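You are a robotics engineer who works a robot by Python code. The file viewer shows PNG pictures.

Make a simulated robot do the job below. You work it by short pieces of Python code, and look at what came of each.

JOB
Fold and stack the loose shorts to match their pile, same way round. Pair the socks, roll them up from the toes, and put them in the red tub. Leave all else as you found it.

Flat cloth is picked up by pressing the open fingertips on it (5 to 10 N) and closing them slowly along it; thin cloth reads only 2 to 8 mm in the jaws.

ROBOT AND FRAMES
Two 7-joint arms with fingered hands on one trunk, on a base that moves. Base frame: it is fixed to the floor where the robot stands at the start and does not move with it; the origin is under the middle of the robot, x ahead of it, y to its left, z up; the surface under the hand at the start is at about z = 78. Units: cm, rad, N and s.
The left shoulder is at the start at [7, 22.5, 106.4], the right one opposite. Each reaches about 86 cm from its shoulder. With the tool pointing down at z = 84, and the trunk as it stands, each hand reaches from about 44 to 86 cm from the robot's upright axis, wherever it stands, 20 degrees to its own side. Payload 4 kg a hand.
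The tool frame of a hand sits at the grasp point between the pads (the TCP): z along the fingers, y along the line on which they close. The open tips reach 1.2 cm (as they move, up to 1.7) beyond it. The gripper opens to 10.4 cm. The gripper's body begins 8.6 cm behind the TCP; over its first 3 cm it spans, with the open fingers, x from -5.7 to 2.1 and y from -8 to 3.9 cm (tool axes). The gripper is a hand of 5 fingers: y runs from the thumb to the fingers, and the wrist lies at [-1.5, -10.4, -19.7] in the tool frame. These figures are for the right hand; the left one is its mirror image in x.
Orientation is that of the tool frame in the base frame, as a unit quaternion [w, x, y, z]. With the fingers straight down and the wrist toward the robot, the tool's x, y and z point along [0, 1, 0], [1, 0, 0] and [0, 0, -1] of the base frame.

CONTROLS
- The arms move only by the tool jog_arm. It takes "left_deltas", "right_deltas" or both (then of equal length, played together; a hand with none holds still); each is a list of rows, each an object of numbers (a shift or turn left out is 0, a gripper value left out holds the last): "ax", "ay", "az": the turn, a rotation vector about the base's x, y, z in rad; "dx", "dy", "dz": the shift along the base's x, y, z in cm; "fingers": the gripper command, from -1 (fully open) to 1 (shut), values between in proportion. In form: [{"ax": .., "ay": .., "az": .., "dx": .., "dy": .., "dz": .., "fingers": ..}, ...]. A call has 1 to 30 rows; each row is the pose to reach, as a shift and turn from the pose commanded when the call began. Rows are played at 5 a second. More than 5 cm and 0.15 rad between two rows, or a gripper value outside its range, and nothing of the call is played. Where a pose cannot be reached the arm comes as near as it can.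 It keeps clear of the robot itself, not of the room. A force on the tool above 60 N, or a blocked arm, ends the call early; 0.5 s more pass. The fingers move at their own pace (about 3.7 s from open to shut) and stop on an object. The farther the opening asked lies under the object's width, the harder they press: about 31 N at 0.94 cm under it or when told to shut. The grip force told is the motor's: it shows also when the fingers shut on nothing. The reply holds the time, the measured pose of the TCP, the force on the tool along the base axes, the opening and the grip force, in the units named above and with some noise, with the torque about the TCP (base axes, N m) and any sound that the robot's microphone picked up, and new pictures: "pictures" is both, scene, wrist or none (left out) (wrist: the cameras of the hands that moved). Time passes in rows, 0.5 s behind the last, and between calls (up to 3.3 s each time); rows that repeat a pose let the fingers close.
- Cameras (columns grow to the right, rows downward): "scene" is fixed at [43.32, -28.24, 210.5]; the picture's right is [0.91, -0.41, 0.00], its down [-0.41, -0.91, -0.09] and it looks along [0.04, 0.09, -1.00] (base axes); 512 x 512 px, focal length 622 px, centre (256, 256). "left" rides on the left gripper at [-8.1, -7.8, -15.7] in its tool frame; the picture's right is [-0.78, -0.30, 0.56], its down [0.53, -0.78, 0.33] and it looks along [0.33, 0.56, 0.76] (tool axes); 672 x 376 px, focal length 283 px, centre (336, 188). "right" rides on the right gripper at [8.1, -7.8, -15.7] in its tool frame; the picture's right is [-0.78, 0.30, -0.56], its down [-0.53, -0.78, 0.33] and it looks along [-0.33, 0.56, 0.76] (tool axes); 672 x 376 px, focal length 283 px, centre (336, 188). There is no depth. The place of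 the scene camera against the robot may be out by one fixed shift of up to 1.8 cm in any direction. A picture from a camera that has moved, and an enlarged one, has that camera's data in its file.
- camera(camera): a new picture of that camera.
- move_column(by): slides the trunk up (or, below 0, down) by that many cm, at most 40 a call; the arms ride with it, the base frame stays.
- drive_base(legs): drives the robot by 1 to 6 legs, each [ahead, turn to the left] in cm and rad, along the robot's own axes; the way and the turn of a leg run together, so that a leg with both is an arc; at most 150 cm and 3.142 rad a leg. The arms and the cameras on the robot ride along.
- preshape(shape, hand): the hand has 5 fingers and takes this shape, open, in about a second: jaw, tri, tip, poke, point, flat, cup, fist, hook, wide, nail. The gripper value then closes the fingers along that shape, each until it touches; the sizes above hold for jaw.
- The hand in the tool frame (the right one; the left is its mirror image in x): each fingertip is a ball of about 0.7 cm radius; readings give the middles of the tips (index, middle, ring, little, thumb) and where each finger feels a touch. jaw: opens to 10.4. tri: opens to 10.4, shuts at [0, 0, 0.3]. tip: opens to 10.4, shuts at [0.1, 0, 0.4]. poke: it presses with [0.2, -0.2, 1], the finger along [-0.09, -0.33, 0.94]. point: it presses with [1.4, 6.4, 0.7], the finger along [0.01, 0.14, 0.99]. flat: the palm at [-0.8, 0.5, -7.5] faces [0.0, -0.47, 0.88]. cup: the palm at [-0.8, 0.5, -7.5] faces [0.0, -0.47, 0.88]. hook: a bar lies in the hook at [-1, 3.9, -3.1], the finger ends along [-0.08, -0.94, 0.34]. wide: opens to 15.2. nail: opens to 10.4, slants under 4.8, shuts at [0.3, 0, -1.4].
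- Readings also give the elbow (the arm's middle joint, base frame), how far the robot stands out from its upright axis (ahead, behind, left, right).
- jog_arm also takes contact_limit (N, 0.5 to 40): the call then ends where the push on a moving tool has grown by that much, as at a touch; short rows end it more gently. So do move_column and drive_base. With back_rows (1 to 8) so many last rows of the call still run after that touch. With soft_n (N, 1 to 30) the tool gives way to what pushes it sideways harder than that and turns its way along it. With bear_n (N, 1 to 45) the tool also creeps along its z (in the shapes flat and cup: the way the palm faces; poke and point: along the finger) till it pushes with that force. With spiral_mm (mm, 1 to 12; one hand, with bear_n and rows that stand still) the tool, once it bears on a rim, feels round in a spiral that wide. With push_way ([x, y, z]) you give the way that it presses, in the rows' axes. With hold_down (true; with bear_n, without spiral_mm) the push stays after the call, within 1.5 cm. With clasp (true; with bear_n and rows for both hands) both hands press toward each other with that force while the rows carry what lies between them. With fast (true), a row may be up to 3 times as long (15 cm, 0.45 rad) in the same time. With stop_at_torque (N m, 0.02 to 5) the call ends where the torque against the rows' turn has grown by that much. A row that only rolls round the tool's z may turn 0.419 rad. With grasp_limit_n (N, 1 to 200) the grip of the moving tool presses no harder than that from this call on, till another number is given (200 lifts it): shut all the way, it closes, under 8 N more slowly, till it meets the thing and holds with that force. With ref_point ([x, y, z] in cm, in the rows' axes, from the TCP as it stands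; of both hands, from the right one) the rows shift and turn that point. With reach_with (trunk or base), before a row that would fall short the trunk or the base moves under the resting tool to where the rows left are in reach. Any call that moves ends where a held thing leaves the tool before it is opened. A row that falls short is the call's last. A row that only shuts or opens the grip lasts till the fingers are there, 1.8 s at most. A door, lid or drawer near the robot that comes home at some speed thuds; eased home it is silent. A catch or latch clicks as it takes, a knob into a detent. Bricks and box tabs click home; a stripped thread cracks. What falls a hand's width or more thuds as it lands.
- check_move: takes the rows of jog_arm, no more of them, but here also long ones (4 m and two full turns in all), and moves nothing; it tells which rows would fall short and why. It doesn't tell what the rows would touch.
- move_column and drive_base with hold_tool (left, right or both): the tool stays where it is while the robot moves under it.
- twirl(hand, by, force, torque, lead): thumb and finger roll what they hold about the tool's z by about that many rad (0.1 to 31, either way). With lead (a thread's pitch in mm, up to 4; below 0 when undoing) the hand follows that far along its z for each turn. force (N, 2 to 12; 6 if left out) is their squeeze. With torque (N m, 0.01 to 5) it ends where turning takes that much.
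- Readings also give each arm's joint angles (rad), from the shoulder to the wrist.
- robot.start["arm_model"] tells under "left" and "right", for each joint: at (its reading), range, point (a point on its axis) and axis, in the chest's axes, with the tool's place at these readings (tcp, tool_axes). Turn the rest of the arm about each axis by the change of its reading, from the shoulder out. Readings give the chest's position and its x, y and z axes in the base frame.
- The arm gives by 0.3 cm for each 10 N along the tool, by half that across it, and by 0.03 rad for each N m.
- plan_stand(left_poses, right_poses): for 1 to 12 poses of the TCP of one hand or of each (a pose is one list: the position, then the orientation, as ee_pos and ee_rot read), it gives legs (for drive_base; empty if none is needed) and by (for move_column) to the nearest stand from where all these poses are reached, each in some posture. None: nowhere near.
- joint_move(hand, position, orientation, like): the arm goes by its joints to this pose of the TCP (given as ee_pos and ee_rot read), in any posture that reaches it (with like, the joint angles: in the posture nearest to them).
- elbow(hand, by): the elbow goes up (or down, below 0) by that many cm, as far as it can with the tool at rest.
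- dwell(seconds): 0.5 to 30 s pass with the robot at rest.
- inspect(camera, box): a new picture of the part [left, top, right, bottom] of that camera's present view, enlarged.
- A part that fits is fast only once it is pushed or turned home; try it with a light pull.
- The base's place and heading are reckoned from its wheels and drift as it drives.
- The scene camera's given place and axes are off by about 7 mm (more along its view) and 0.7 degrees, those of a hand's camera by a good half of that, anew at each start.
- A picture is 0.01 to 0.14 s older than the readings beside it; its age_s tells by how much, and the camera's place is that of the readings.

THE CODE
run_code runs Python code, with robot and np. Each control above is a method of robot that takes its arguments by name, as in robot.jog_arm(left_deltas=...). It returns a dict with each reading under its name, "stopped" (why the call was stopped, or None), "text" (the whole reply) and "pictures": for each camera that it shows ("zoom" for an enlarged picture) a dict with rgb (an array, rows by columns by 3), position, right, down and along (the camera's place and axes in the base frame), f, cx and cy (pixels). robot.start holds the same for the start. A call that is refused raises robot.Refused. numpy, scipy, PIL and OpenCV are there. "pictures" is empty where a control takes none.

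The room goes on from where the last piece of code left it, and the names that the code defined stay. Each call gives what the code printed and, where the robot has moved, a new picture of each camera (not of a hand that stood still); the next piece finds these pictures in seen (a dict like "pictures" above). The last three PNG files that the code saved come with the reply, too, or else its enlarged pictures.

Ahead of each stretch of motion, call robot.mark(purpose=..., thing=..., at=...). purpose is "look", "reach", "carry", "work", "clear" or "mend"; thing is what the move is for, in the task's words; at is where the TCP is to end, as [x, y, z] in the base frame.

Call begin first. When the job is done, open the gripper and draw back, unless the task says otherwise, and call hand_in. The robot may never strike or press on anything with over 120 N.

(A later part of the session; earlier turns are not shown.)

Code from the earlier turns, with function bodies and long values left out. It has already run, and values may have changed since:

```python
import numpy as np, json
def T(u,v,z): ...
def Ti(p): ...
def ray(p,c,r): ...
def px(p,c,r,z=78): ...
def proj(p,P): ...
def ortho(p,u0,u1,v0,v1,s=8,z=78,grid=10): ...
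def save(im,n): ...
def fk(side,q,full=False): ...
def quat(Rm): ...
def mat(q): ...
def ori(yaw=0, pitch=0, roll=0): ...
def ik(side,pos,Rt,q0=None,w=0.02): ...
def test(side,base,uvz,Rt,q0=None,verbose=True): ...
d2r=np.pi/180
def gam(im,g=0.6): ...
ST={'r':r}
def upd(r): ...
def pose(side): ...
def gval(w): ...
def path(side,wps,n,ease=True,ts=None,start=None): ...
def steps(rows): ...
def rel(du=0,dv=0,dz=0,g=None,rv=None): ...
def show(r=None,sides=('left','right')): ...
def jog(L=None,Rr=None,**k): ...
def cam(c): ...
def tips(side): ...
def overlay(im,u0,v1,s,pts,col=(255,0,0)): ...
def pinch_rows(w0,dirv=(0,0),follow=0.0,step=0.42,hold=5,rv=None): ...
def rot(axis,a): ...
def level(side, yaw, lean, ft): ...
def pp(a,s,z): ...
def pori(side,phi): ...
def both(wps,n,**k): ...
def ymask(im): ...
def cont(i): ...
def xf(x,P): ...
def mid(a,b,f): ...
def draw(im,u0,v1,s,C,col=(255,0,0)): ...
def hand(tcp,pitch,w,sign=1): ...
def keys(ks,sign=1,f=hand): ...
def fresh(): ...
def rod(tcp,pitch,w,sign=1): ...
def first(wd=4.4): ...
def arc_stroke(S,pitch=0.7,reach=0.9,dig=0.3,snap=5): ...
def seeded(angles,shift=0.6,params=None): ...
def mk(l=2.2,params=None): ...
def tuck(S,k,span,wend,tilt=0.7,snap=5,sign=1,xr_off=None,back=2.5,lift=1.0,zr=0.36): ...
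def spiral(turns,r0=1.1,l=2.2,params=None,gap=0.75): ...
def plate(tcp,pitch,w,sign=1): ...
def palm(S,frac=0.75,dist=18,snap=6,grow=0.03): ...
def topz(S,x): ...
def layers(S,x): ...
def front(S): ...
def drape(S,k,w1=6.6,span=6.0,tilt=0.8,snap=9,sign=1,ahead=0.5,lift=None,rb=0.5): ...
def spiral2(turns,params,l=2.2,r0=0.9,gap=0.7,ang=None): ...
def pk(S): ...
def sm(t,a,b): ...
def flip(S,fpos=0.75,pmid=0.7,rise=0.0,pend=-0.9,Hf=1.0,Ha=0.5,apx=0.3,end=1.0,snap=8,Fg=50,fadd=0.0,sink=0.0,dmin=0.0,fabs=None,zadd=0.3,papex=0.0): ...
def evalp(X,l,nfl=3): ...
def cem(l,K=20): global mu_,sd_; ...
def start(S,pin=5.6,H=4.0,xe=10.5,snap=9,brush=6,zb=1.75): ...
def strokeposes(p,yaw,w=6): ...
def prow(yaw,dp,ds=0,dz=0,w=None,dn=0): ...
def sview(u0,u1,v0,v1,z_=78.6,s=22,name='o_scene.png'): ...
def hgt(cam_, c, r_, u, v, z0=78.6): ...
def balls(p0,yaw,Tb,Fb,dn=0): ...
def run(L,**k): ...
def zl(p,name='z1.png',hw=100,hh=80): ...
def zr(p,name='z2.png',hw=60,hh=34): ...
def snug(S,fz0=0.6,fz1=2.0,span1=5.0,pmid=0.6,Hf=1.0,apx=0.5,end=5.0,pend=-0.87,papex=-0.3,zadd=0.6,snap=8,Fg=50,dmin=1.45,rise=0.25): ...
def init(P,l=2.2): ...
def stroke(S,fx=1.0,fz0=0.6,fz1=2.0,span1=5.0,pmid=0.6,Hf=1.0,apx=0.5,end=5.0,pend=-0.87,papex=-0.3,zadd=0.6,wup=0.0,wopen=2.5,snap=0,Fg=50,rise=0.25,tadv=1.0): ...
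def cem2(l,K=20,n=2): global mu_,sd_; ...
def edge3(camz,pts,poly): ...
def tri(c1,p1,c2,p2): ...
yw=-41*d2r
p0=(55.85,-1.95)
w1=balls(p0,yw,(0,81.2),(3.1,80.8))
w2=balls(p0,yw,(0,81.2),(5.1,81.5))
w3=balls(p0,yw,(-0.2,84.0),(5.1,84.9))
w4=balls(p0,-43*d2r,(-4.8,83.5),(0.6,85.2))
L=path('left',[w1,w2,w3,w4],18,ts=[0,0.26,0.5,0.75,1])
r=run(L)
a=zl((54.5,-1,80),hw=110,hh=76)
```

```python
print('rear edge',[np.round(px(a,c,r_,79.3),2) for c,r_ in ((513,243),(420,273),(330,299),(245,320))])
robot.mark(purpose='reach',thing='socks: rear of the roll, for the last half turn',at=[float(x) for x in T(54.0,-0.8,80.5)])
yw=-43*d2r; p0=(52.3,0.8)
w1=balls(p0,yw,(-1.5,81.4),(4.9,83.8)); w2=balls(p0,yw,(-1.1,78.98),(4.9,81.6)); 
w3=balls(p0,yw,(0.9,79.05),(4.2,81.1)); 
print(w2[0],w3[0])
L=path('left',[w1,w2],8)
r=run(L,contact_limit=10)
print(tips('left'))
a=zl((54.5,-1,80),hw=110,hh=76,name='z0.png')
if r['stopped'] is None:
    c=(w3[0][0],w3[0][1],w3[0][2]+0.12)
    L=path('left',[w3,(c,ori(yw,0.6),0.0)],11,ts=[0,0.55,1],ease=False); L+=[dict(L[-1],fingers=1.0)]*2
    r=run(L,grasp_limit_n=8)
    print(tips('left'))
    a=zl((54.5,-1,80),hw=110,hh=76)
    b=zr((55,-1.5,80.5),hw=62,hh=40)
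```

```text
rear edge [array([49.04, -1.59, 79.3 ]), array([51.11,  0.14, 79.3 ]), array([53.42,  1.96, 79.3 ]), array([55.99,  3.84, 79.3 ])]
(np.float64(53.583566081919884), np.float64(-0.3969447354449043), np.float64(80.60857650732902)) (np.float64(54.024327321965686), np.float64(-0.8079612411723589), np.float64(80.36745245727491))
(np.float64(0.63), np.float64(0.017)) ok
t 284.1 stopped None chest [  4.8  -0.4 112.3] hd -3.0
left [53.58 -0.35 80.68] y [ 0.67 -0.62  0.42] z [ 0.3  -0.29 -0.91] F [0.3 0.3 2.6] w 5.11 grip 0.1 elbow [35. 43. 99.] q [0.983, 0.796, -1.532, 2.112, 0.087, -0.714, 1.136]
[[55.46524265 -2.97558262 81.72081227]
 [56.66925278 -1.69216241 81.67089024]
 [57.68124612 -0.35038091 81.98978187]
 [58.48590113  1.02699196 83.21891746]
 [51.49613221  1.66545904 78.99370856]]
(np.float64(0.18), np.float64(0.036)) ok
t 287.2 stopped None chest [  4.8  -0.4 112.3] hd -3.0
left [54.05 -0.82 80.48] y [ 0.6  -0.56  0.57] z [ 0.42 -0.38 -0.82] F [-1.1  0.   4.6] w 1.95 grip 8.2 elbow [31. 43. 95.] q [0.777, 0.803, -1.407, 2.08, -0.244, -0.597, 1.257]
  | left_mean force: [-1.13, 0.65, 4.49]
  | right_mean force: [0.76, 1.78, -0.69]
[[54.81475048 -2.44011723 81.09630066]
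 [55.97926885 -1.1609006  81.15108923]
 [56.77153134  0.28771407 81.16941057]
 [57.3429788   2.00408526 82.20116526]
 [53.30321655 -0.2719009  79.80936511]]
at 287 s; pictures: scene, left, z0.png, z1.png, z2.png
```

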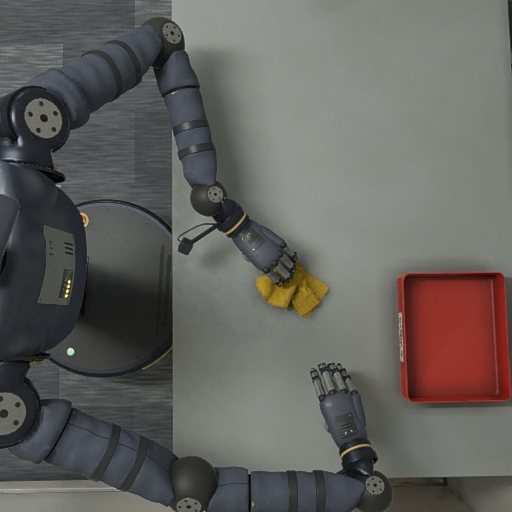

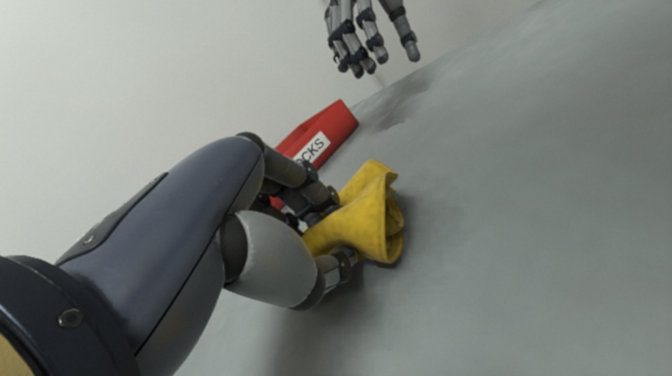

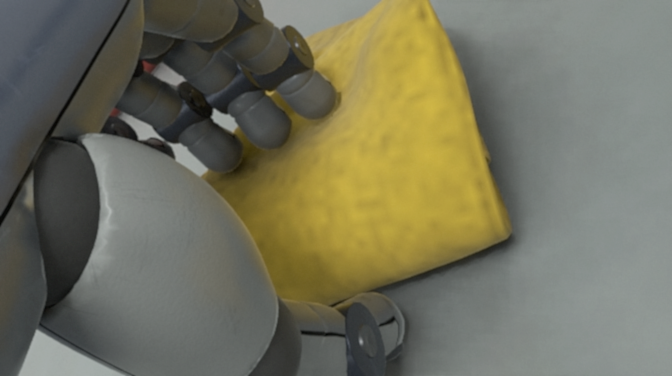

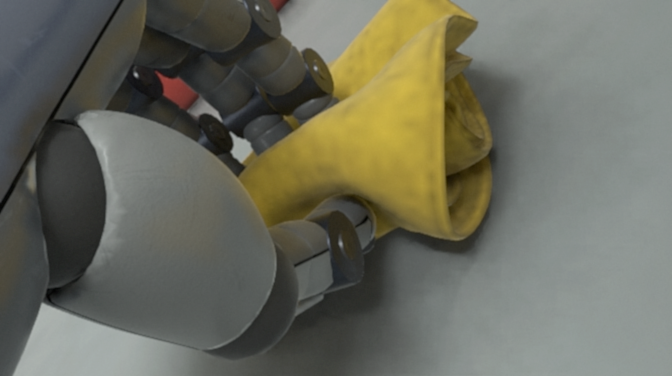

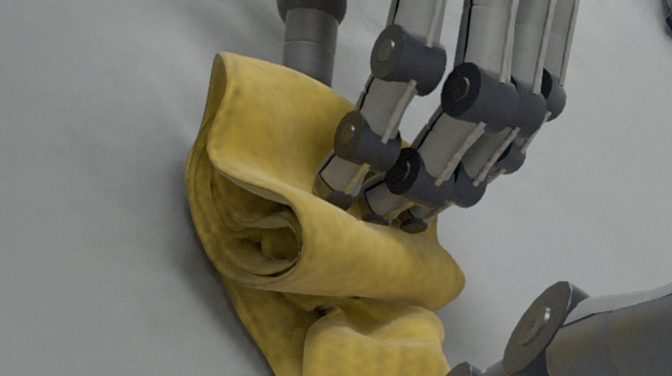

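```python
robot.mark(purpose='work',thing='socks: last half turn, over the cuffs',at=[float(x) for x in T(62.0,-7.7,81.9)])
L=path('left',[((55.3,-1.95,82.6),ori(-43*d2r,0.2),None),((57.6,-3.9,83.7),ori(-42*d2r,-0.4),None),((60.6,-6.5,83.0),ori(-41*d2r,-0.7),None),((62.0,-7.7,81.9),ori(-41*d2r,-0.38),None)],24)
r=run(L)
print(tips('left'))
a=zl((60,-6,80),hw=110,hh=76)
b=zr((60,-6,80.5),hw=75,hh=48)
zs=sview(44,76,-20,8,s=26)
```

```text
(np.float64(1.22), np.float64(0.105)) ok
t 292.5 stopped None chest [  4.8  -0.4 112.4] hd -3.0
left [61.98 -7.66 81.89] y [ 0.7  -0.61 -0.37] z [-0.28  0.24 -0.93] F [0.9 1.1 3.6] w 1.48 grip 8.1 elbow [ 46.  22. 109.] q [1.468, 0.112, -1.676, 1.159, 1.419, -1.178, 0.422]
[[62.45342921 -8.84993201 80.99676951]
 [63.61408961 -7.55206551 81.13608916]
 [64.47150464 -6.05691459 81.3760125 ]
 [65.93606876 -5.40952044 82.6443708 ]
 [61.00740958 -6.97964718 82.14705725]]
at 293 s; pictures: scene, left, z1.png, z2.png, o_scene.png
```

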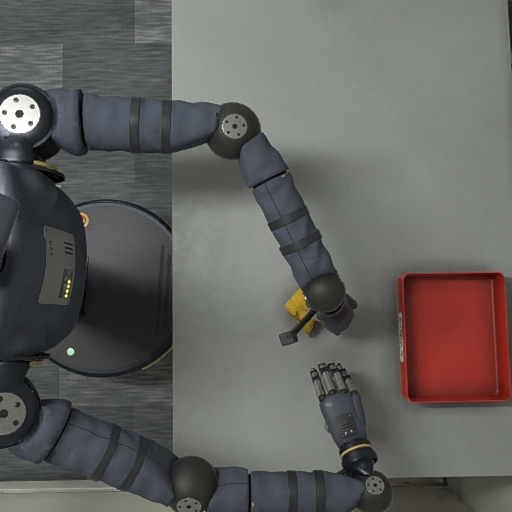

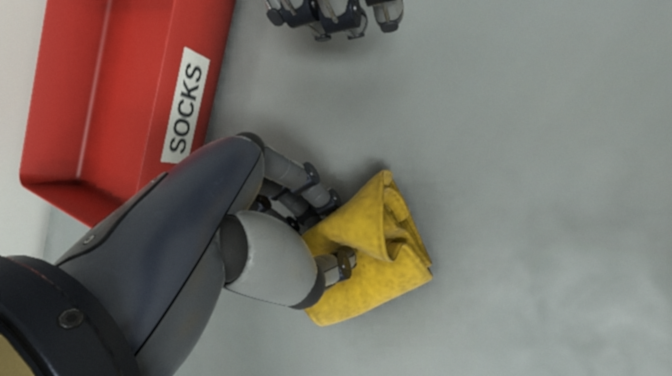

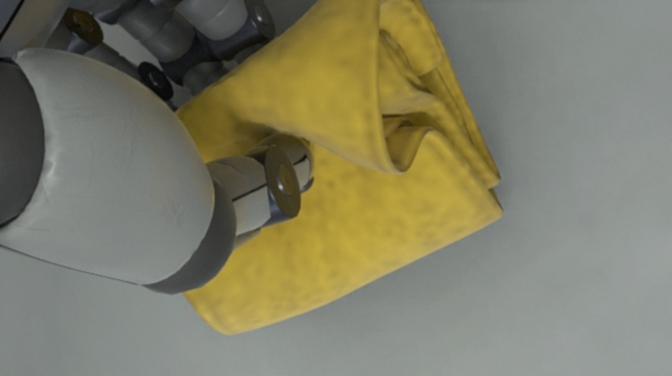

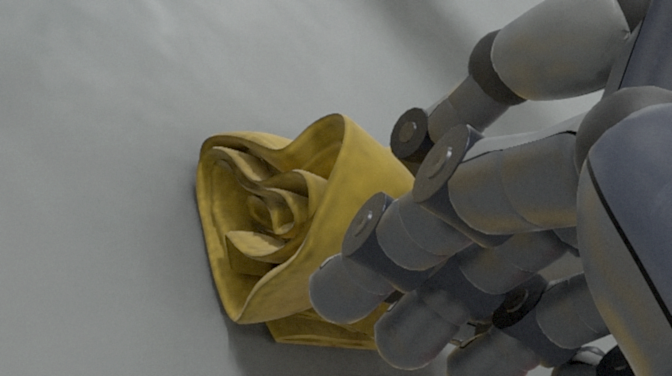

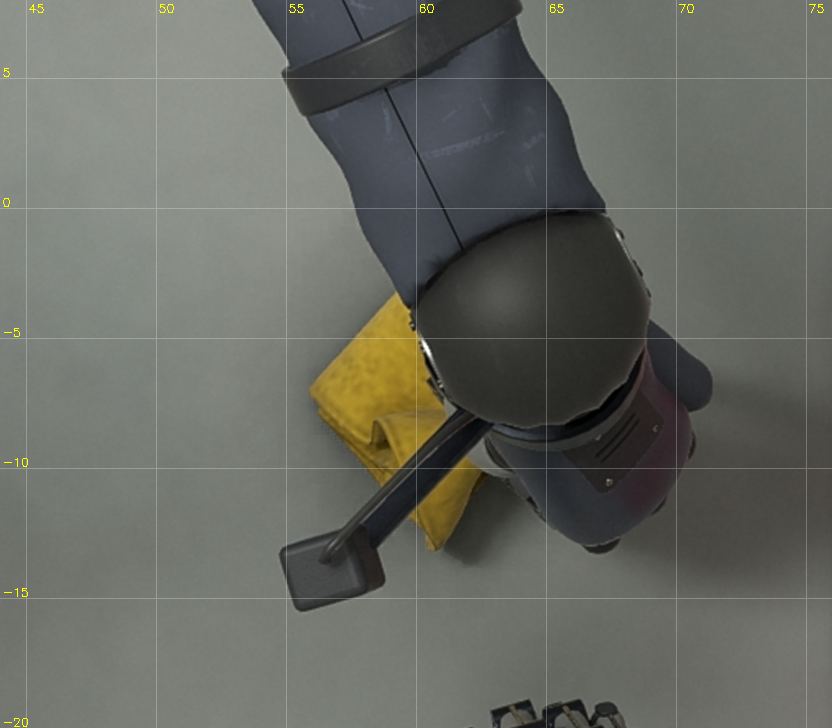

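```python
robot.mark(purpose='clear',thing='socks: let go of the finished roll',at=[float(x) for x in T(60,-6,85.5)])
yw=-41*d2r; p0=(61.1,-6.9)
w1=balls(p0,yw,(0,81.6),(3.4,80.9)); w2=balls(p0,yw,(0,81.6),(5.4,81.6)); w3=balls(p0,yw,(-0.3,84.6),(5.6,85.4)); w4=balls(p0,yw,(-5.2,84.2),(3.0,86.0))
L=path('left',[w1,w2,w3,w4],18,ts=[0,0.24,0.46,0.7,1])
r=run(L)
print(tips('left'))
a=zl((60,-6,80),hw=110,hh=76)
b=zr((60,-6,80.5),hw=75,hh=48)
zs=sview(46,74,-20,6,s=30)
```

```text
(np.float64(1.29), np.float64(0.062)) ok
t 297.2 stopped None chest [  4.8  -0.4 112.4] hd -3.0
left [60.24 -6.13 85.43] y [ 0.74 -0.64  0.22] z [ 0.17 -0.14 -0.97] F [ 1.1 -0.8  1.4] w 6.86 grip 0.0 elbow [ 43.  34. 106.] q [1.372, 0.506, -1.641, 1.831, 0.66, -0.848, 0.99]
[[62.9836051  -9.23636116 85.98634009]
 [64.08063549 -8.01661741 85.88362923]
 [65.13576025 -6.62975515 86.35408095]
 [66.04412779 -5.48760089 87.6454957 ]
 [57.23950614 -3.55326695 84.23158448]]
at 297 s; pictures: scene, left, z1.png, z2.png, o_scene.png
```

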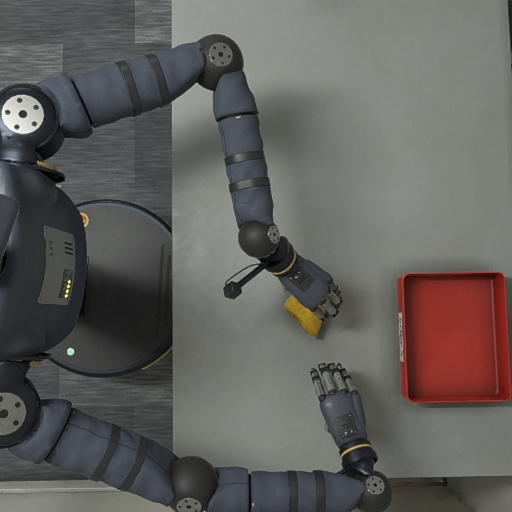

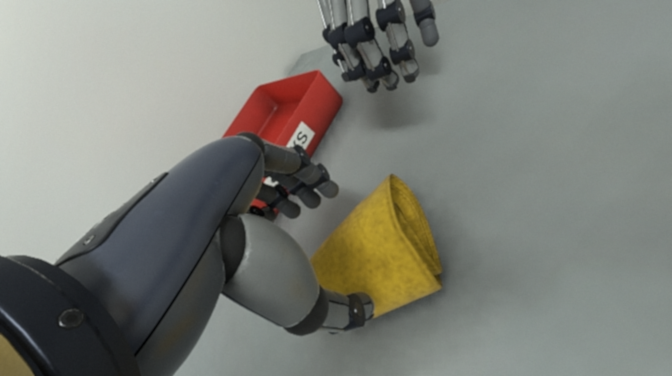

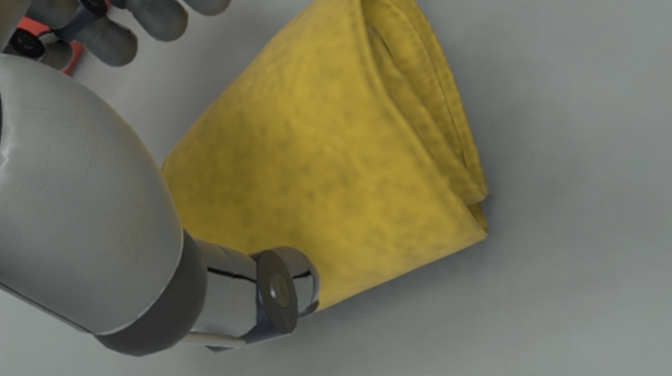

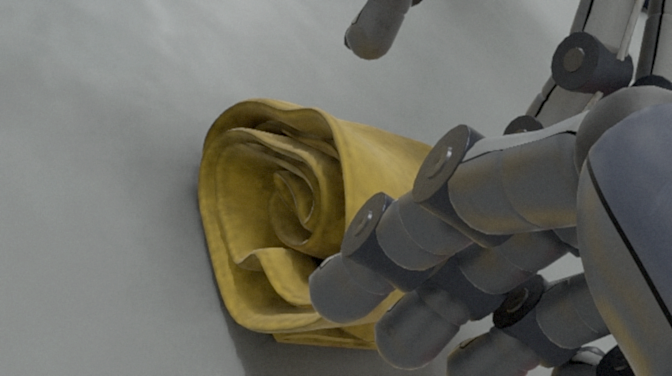

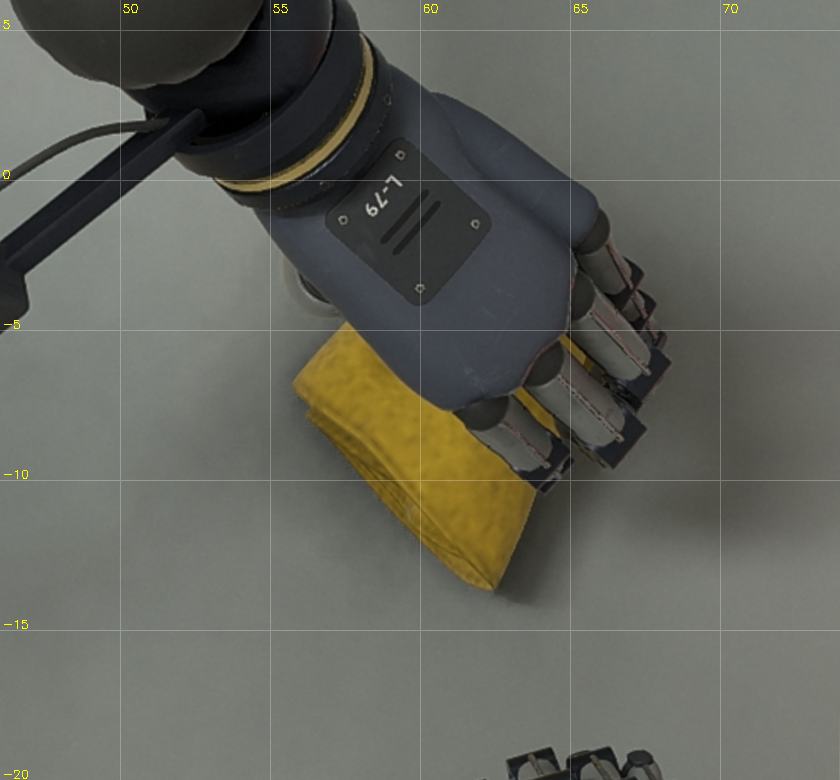

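```python
print('rear edge',[np.round(px(a,c,r_,79.4),2) for c,r_ in ((487,236),(400,275),(320,310))],'front',[np.round(px(a,c,r_,81.0),2) for c,r_ in ((310,5),(240,70),(165,160))])
robot.mark(purpose='reach',thing='socks: the finished roll',at=[float(x) for x in T(61.1,-7.1,80.0)])
yw=-33*d2r; p0=(61.1,-7.05)
w1=balls(p0,yw,(-5.4,83.6),(5.3,84.9)); w2=balls(p0,yw,(-5.4,79.3),(5.3,80.2))
L=path('left',[w1,w2],12,ts=[0,0.45,1])
r=run(L,contact_limit=8)
print(tips('left'))
a=zl((61,-7,80),hw=130,hh=90,name='z0.png')
if r['stopped'] is None:
    w3=balls(p0,yw,(-2.3,79.2),(2.5,80.1))
    L=path('left',[w3],12,ease=False); L+=[L[-1]]*2
    r=run(L,grasp_limit_n=5)
    print(tips('left'))
    a=zl((61,-7,80.5),hw=130,hh=90)
    b=zr((60,-8,81),hw=75,hh=48)
```

```text
rear edge [array([55.4 , -6.75, 79.4 ]), array([57.25, -4.68, 79.4 ]), array([59.12, -2.6 , 79.4 ])] front [array([ 63.88, -11.46,  81.  ]), array([65.52, -8.27, 81.  ]), array([66.79, -4.05, 81.  ])]
(np.float64(0.84), np.float64(0.038)) ok
t 300.6 stopped None chest [  4.8  -0.4 112.4] hd -3.0
left [61.02 -7.03 80.05] y [ 0.83 -0.55  0.1 ] z [ 0.08 -0.05 -1.  ] F [0.6 0.5 1.9] w 9.4 grip 0.0 elbow [ 44.  30. 105.] q [1.326, 0.379, -1.684, 1.674, 0.672, -0.939, 1.068]
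[[ 65.10854467 -10.58639084  80.20880306]
 [ 66.14203586  -9.03967974  80.17912611]
 [ 67.0177539   -7.71478508  80.55908935]
 [ 67.50551531  -6.15357208  82.09033158]
 [ 56.45598087  -4.01823313  79.25499804]]
(np.float64(0.01), np.float64(0.009)) ok
t 303.9 stopped None chest [  4.8  -0.4 112.4] hd -3.0
left [61.15 -7.1  80.01] y [ 0.82 -0.53  0.2 ] z [ 0.17 -0.11 -0.98] F [-0.1  0.5  1.6] w 3.16 grip 2.6 elbow [ 43.  32. 103.] q [1.267, 0.415, -1.665, 1.726, 0.485, -0.915, 1.162]
  | left_mean force: [0.21, 0.46, 1.59]
  | right_mean force: [-1.2, 0.8, -0.01]
[[62.77949724 -8.85075177 80.07171744]
 [63.74122699 -7.41215028 80.13173115]
 [64.35481367 -5.9855533  80.4398422 ]
 [65.03292864 -4.5251475  81.61281918]
 [59.54486496 -6.12152291 79.2847207 ]]
at 304 s; pictures: scene, left, z0.png, z1.png, z2.png
```

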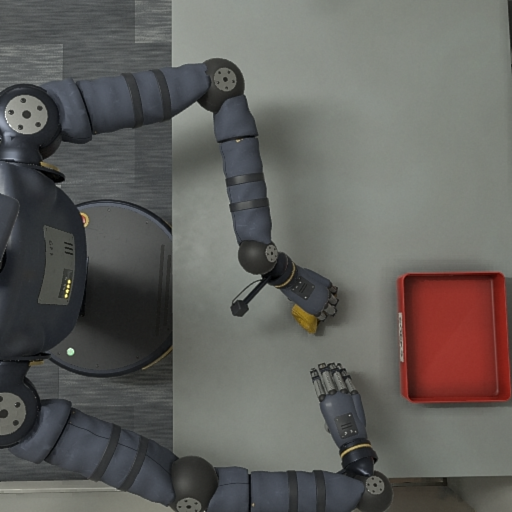

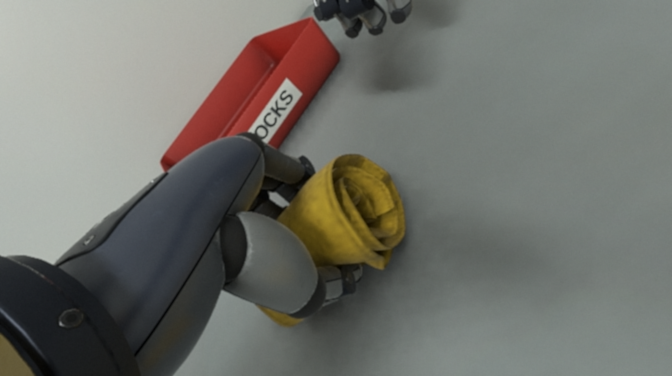

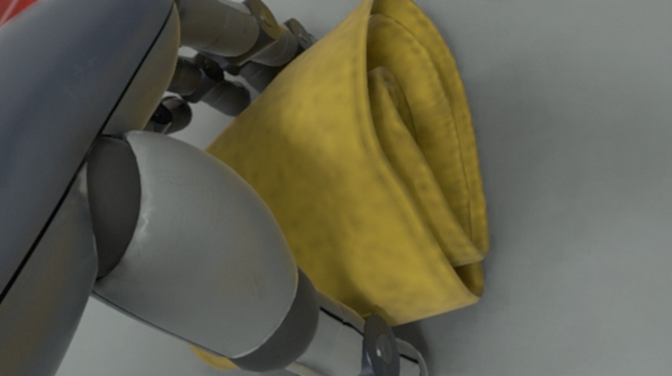

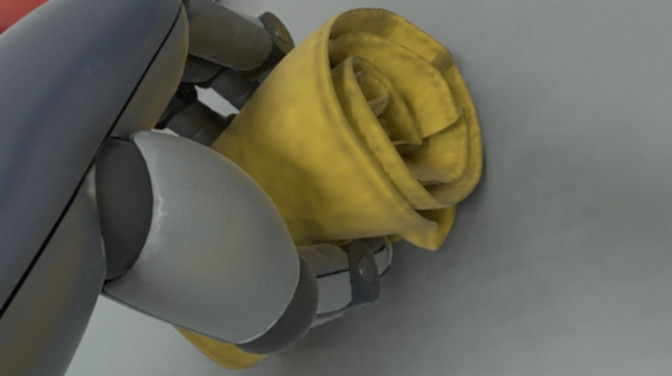

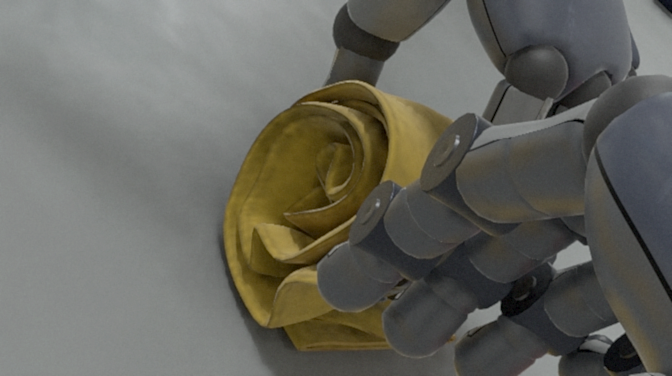

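```python
zs=sview(74,110,-32,6,z_=85,s=20)
qr=np.array(ST['r']['right_joint angles'])
def camR(uvz,Rm):
    p=T(*uvz)+Rm@np.array([8.1,-7.8,-15.7]); f=lambda x: Rm@(np.array(x)/np.linalg.norm(x))
    return dict(position=p,right=f([-0.78,0.30,-0.56]),down=f([-0.53,-0.78,0.33]),along=f([-0.33,0.56,0.76]),f=283,cx=336,cy=188)
for y,pt in [(108,0.35),(80,0.35),(60,0.3),(45,0.3),(30,0.3)]:
    for p in [(56,-30,96)]:
        test('right',(4.8,-0.4,-3*d2r,112.3),p,ori(y*d2r,pt),qr)
        c_=camR((p[0]+17,p[1]-0.9,p[2]),ori(y*d2r,pt)); print(y,np.round(Ti(c_['position'])),np.round(proj(c_,T(90.5,-13,80))))
q0=np.array(ST['r']['left_joint angles'])
for p in [(90.5,-13,80.5),(92,-14,93),(78,-8,94)]:
    test('left',(21.8,-1.3,-3*d2r,112.3),p,ori(-33*d2r,0.2),q0)
print([l for l in ST['r']['text'].split('\n') if 'stand' in l or 'reach' in l or 'out' in l][:5])
```

```text
right (4.8, -0.4, -0.05235987755982989, 112.3) (56, -30, 96) err 0.00 q [ 1.16  0.78 -0.82  1.11  2.14 -1.88 -1.46] elbow [ 32. -47. 104.] reach 56
108 [ 69. -45. 108.] [388. 299.]
right (4.8, -0.4, -0.05235987755982989, 112.3) (56, -30, 96) err 0.00 q [ 0.88  0.96 -0.55  1.49  2.04 -1.47 -1.07] elbow [ 25. -51. 101.] reach 50
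80 [ 63. -42. 108.] [352. 231.]
right (4.8, -0.4, -0.05235987755982989, 112.3) (56, -30, 96) err 0.00 q [ 0.83  1.15 -0.63  1.75  1.93 -1.11 -0.74] elbow [ 21. -53. 104.] reach 44
60 [ 60. -37. 109.] [322. 186.]
right (4.8, -0.4, -0.05235987755982989, 112.3) (56, -30, 96) err 0.00 q [ 0.81  1.26 -0.69  1.92  1.73 -0.88 -0.38] elbow [ 18. -55. 106.] reach 40
45 [ 59. -34. 109.] [292. 162.]
right (4.8, -0.4, -0.05235987755982989, 112.3) (56, -30, 96) err 0.00 q [ 0.5   1.12 -0.28  2.07  1.28 -1.03  0.05] elbow [ 18. -53. 100.] reach 36
30 [ 58. -30. 109.] [256. 143.]
left (21.8, -1.3, -0.05235987755982989, 112.3) (90.5, -13, 80.5) err 0.00 q [ 1.32  0.11 -1.62  1.06  0.83 -0.66  0.76] elbow [ 62.  21. 104.] reach 57
left (21.8, -1.3, -0.05235987755982989, 112.3) (92, -14, 93) err 0.00 q [ 1.47  0.09 -1.45  1.06  1.   -0.87  0.59] elbow [ 63.  20. 109.] reach 57
left (21.8, -1.3, -0.05235987755982989, 112.3) (78, -8, 94) err 0.00 q [ 1.5   0.44 -1.53  1.84  0.82 -1.09  1.04] elbow [ 61.  31. 110.] reach 42
["left joints allow a turn about the tool's z of: [0.524, -2.618]", 'stands out: [71.0, 27.0, 40.0, 43.0]']
at 305 s; pictures: o_scene.png
```

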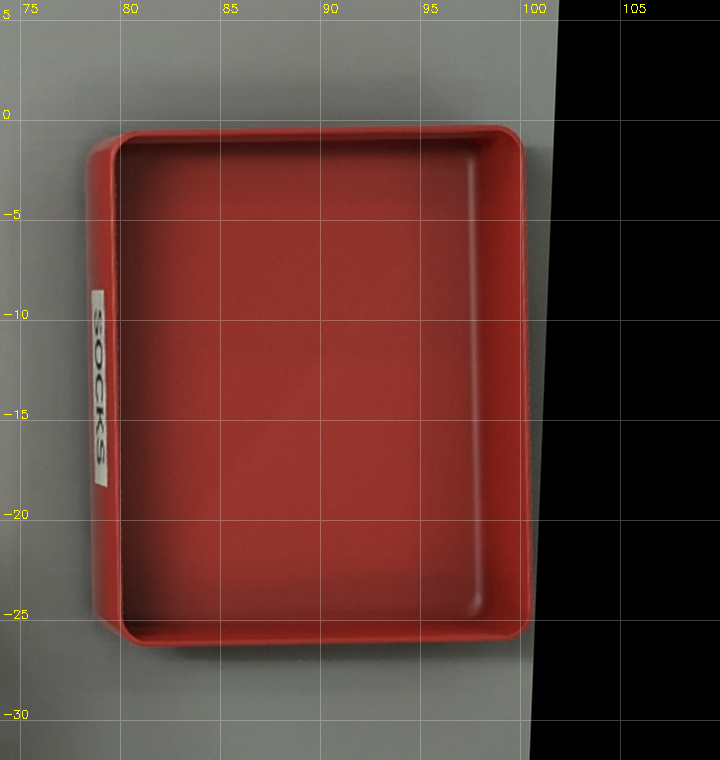

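```python
robot.mark(purpose='carry',thing='rolled socks to the red tub',at=[float(x) for x in T(90,-13.3,80.5)])
L=path('left',[((61.3,-7.2,84),None,None),((62.5,-7.6,94),None,None)],14)
Rr=path('right',[((56.5,-29,96),ori(82*d2r,0.35),None)],14)
print(robot.check_move(left_deltas=L,right_deltas=Rr)['text'][:200])
r=jog(L,Rr)
a=zl((62.5,-7.6,93),hw=150,hh=110)
b=zr((62.5,-7.6,92),hw=110,hh=80)
```

```text
every row is in reach
left fingertips at the last pose, as now bent (base frame): [[54.6, -34.6, 94.0], [56.0, -33.6, 94.1], [57.1, -32.4, 94.4], [58.4, -31.5, 95.6], [52.8, -30.7, 93.3]]
right finger
t 308.1 stopped None chest [  4.8  -0.5 112.3] hd -3.0
left [62.41 -7.56 94.02] y [ 0.82 -0.53  0.2 ] z [ 0.17 -0.11 -0.98] F [0.4 1.  0.1] w 2.69 grip 0.5 elbow [ 44.  32. 111.] q [1.529, 0.422, -1.552, 1.782, 0.836, -1.051, 1.03]
right [ 56.51 -28.98  95.96] y [0.13 0.93 0.34] z [ 0.05  0.34 -0.94] F [-0.   1.5 -0.2] w 7.25 grip 0.2 elbow [ 26. -51. 103.] q [0.997, 0.99, -0.744, 1.463, 2.126, -1.422, -1.127]
at 308 s; pictures: scene, right, left, z1.png, z2.png
```

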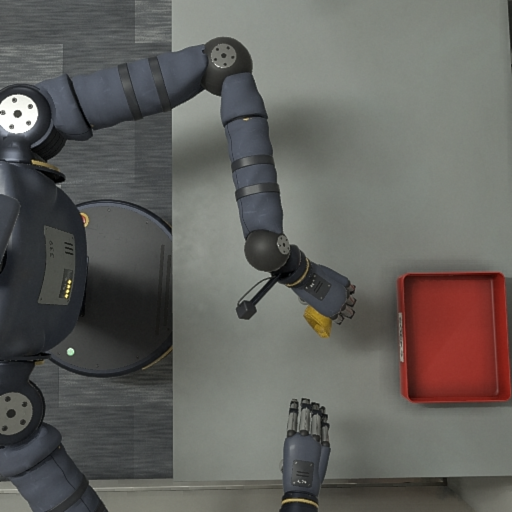

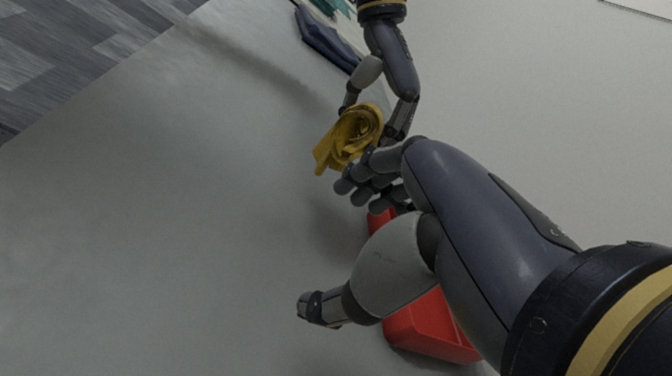

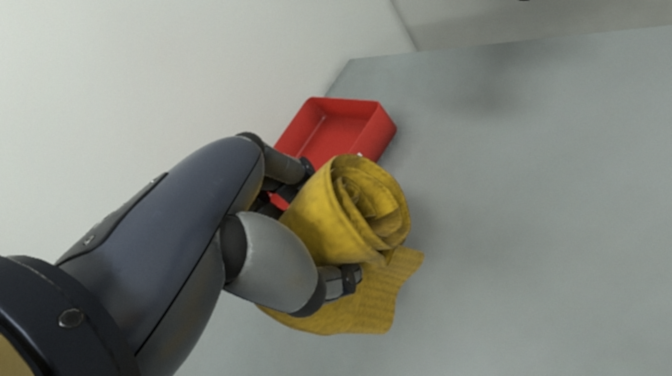

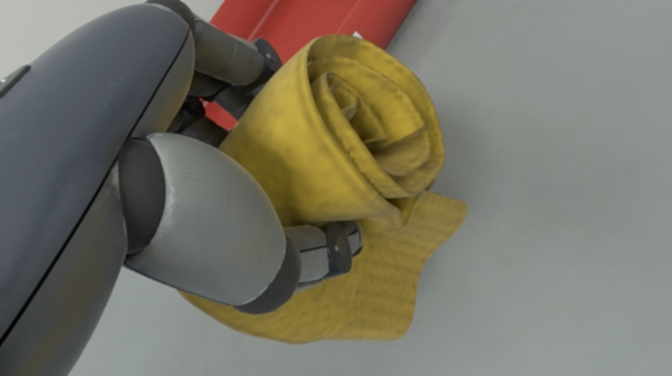

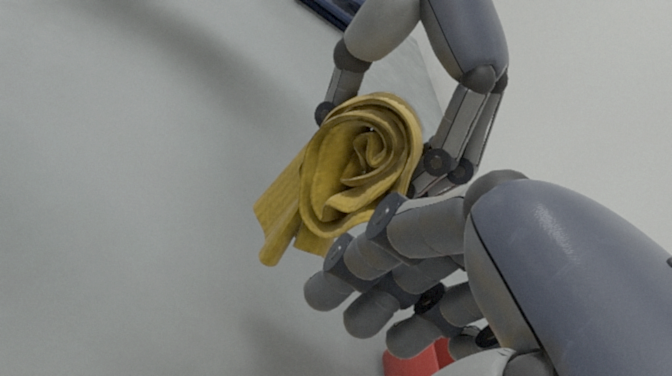

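```python
print(tri(a,(402,337),b,(255,207)),tri(a,(467,205),b,(268,262)),tri(a,(402,337),b,(268,262)))
L=path('left',[((74.3,-13.2,95),None,2.1)],12)
r=run(L,grasp_limit_n=4)
if r is not None and r['stopped'] is None and r['left_width']>1.2:
    r=upd(robot.drive_base(legs=[[17,0]])); show(r)
    a=zl(Ti(r['left_ee_pos'])-[0,0,2],hw=200,hh=140)
    b=zr((91,-14,87),hw=130,hh=100)
    zs=sview(70,102,-32,6,z_=85,s=20)
```

```text
(array([60.92, -3.36, 85.33]), np.float64(0.14)) (array([ 61.06, -10.26,  86.69]), np.float64(0.46)) (array([64.17, -2.4 , 80.93]), np.float64(1.82))
(np.float64(1.37), np.float64(0.0)) ok
t 314.3 stopped None chest [  4.8  -0.5 112.2] hd -3.0
left [ 74.37 -13.27  94.94] y [ 0.82 -0.53  0.2 ] z [ 0.17 -0.11 -0.98] F [-0.1  0.7  1.7] w 2.22 grip 0.1 elbow [ 46.  22. 111.] q [1.541, 0.11, -1.52, 1.107, 1.059, -0.864, 0.642]
t 320.5 stopped None chest [ 21.9  -1.4 112.2] hd -3.0
left [ 91.46 -14.28  94.88] y [ 0.82 -0.53  0.2 ] z [ 0.17 -0.11 -0.98] F [-0.1  0.7  1.5] w 2.11 grip 0.1 elbow [ 63.  21. 111.] q [1.541, 0.112, -1.52, 1.108, 1.058, -0.864, 0.644]
right [ 73.63 -30.02  95.97] y [0.13 0.93 0.34] z [ 0.05  0.34 -0.94] F [ 0.3 -0.7  0.6] w 7.25 grip 0.0 elbow [ 43. -52. 103.] q [1.0, 0.988, -0.744, 1.459, 2.126, -1.426, -1.126]
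at 321 s; pictures: scene, right, left, z1.png, z2.png, o_scene.png
```

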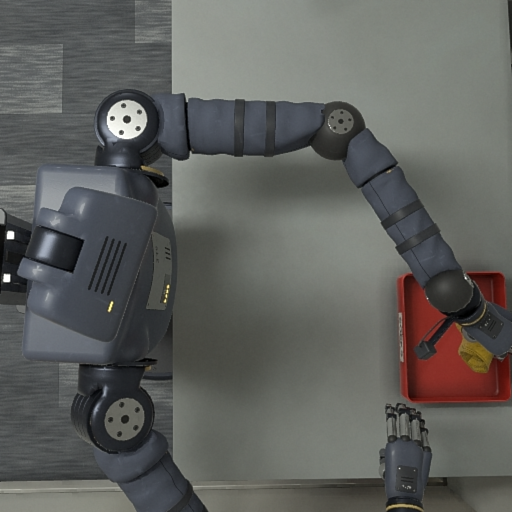

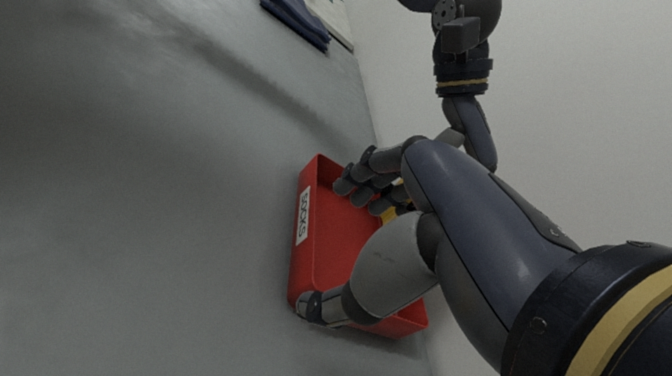

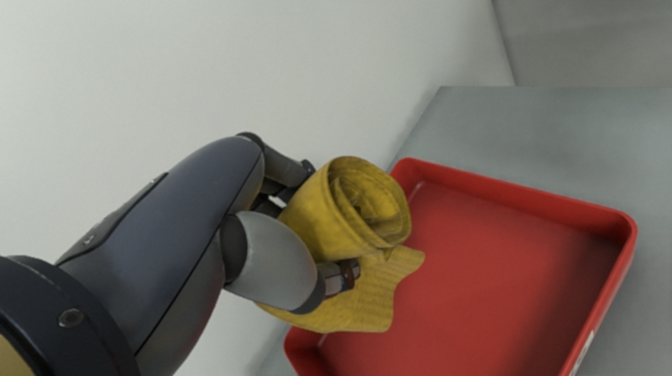

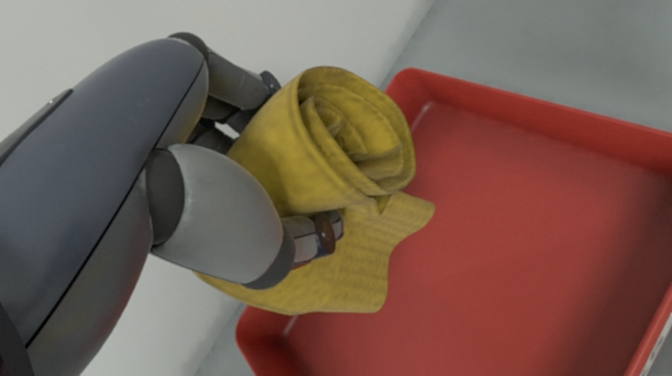

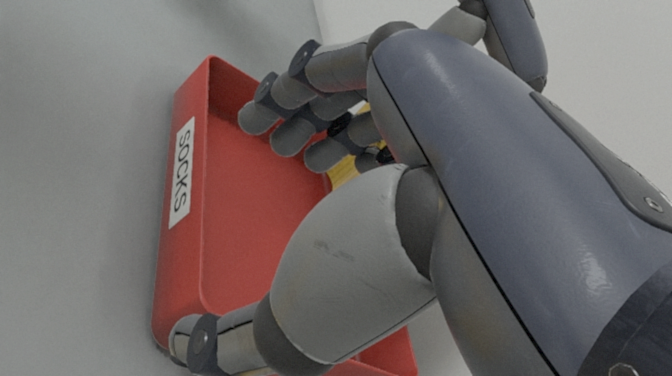

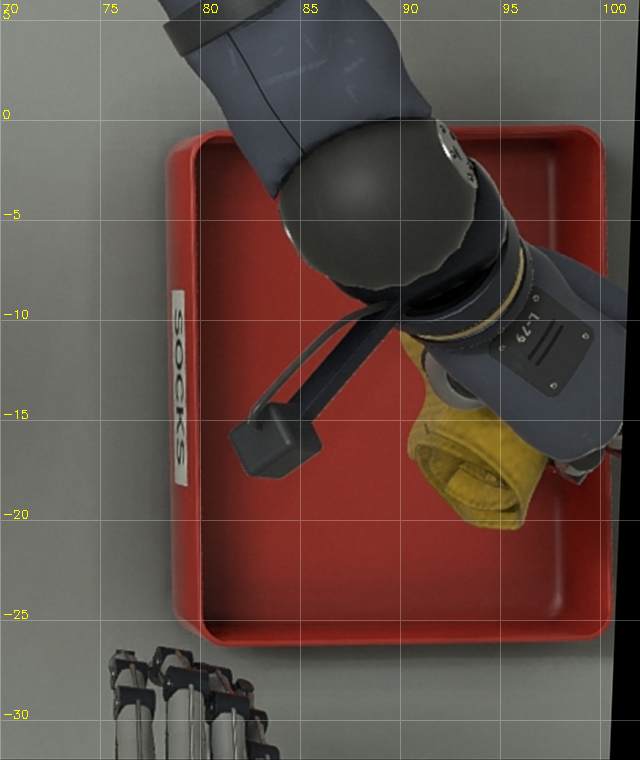

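```python
pl=cam('left'); print([np.round(px(pl,c,r_,85),1) for c,r_ in ((405,158),(635,218),(286,342))])
L=path('left',[((93.2,-15.8,88.0),ori(-42*d2r,0.2),None),((91.6,-14.2,85.0),ori(-43*d2r,0.18),None),((89.9,-12.6,82.2),ori(-43*d2r,0.13),None),((89.3,-12.0,80.6),ori(-43*d2r,0.08),None)],22)
r=run(L,contact_limit=8)
print(tips('left'))
a=zl((89.3,-12,80),hw=170,hh=120)
b=zr((89,-13,81),hw=80,hh=60)
zs=sview(74,102,-30,4,z_=80,s=22)
```

```text
[array([ 99.4, -25.7,  85. ]), array([ 80.2, -25.9,  85. ]), array([99.3, -1.6, 85. ])]
(np.float64(1.03), np.float64(0.019)) ok
t 327.7 stopped None chest [ 21.8  -1.4 112.2] hd -3.0
left [ 89.24 -11.95  80.71] y [ 0.73 -0.68  0.08] z [ 0.06 -0.05 -1.  ] F [1.5 1.1 3.4] w 2.22 grip 0.0 elbow [ 62.  21. 104.] q [1.325, 0.127, -1.555, 1.018, 1.155, -0.724, 0.318]
[[ 90.173752   -13.66237313  80.42294769]
 [ 91.30638482 -12.31280425  80.49155322]
 [ 92.4151532  -11.18773723  80.86203521]
 [ 93.5491872  -10.10348505  82.10949827]
 [ 87.96240832 -10.81069453  80.2743262 ]]
at 328 s; pictures: scene, left, z1.png, z2.png, o_scene.png
```

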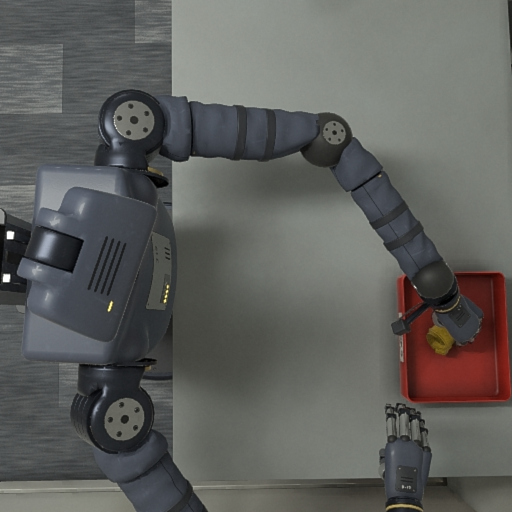

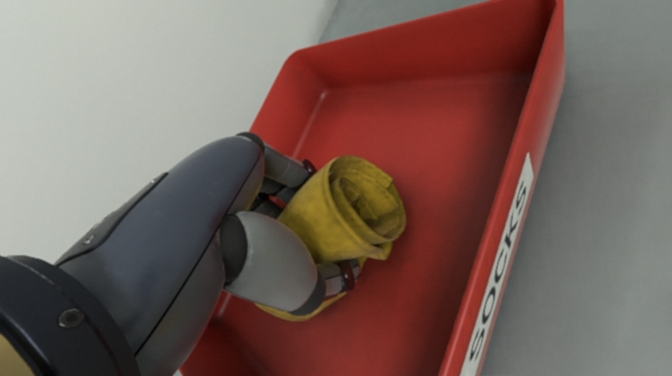

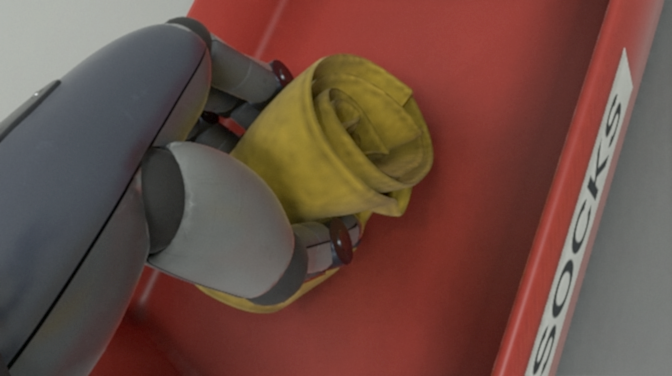

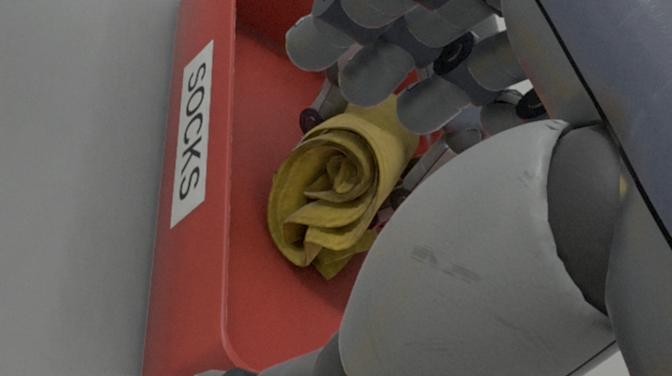

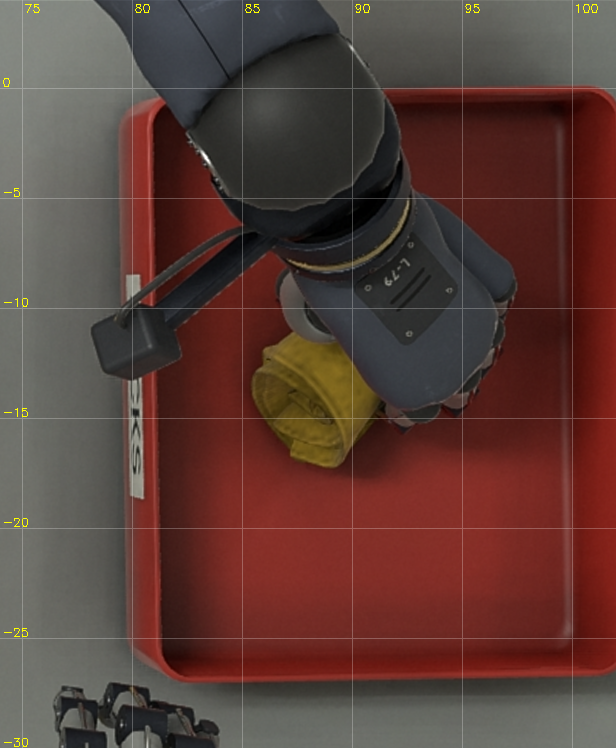

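```python
robot.mark(purpose='clear',thing='rolled socks in the red tub: let go and draw back',at=[float(x) for x in T(72,2,98)])
L=path('left',[((89.8,-12.5,80.75),None,5.0),((89.8,-12.5,81.0),None,9.6)],15,ts=[0,0.42,1],ease=False)
r=run(L)
print(tips('left'))
a=zl((89.3,-12,80),hw=170,hh=120)
b=zr((89,-13,81),hw=60,hh=45)
```

```text
(np.float64(0.18), np.float64(0.0)) ok
t 333.3 stopped None chest [ 21.9  -1.4 112.2] hd -3.0
left [ 89.79 -12.49  80.91] y [ 0.73 -0.68  0.08] z [ 0.06 -0.05 -1.  ] F [0.2 0.2 1.6] w 9.63 grip 0.1 elbow [ 62.  20. 104.] q [1.326, 0.098, -1.545, 0.969, 1.176, -0.724, 0.284]
[[ 93.44282274 -16.69706161  81.03525713]
 [ 94.64993579 -15.37488987  80.94958339]
 [ 95.7737198  -14.25053502  81.42142624]
 [ 96.5325621  -12.88875769  83.05100314]
 [ 85.72703117  -8.70613854  80.2198376 ]]
at 334 s; pictures: scene, left, z1.png, z2.png
```

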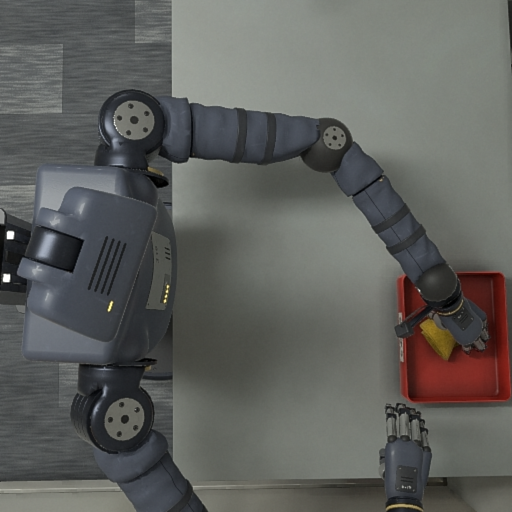

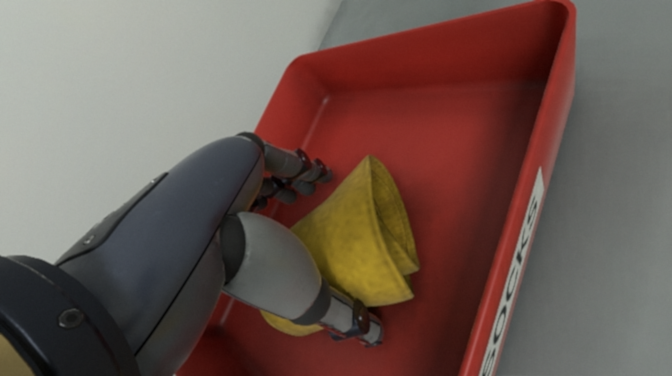

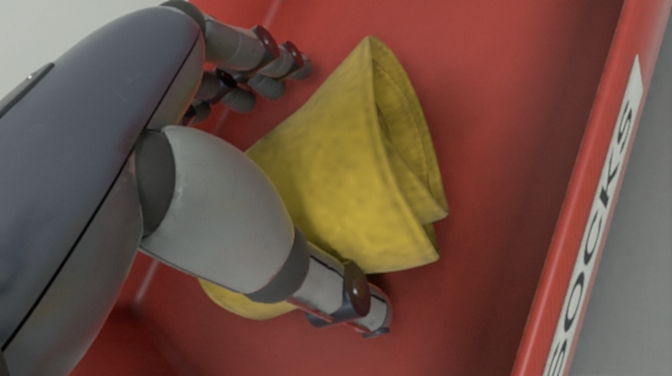

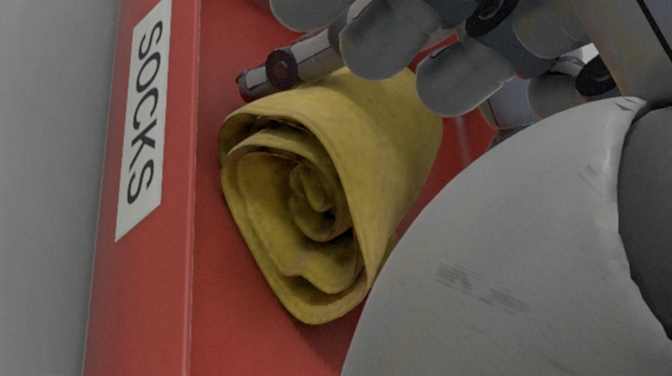

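```python
L=path('left',[((89.1,-11.85,82.6),None,10.2),((88.6,-11.4,88),None,10.2),((85,-8.5,94),None,10.2),((73,0,98),ori(-35*d2r,0.15),10.2)],20)
r=run(L)
a=zl((89.3,-12,80),hw=70,hh=50)
b=zr((89,-13,81),hw=50,hh=36)
zs=sview(76,102,-28,2,z_=80,s=26)
```

```text
(np.float64(1.99), np.float64(0.02)) ok
t 341.4 stopped None chest [ 21.8  -1.4 112.3] hd -3.0
left [72.92 -0.   98.05] y [ 0.81 -0.57  0.15] z [ 0.12 -0.09 -0.99] F [ 0.4 -1.7  1.5] w 9.75 grip 0.2 elbow [ 57.  39. 113.] q [1.592, 0.71, -1.468, 2.103, 1.028, -1.145, 0.948]
at 341 s; pictures: scene, left, z1.png, z2.png, o_scene.png
```

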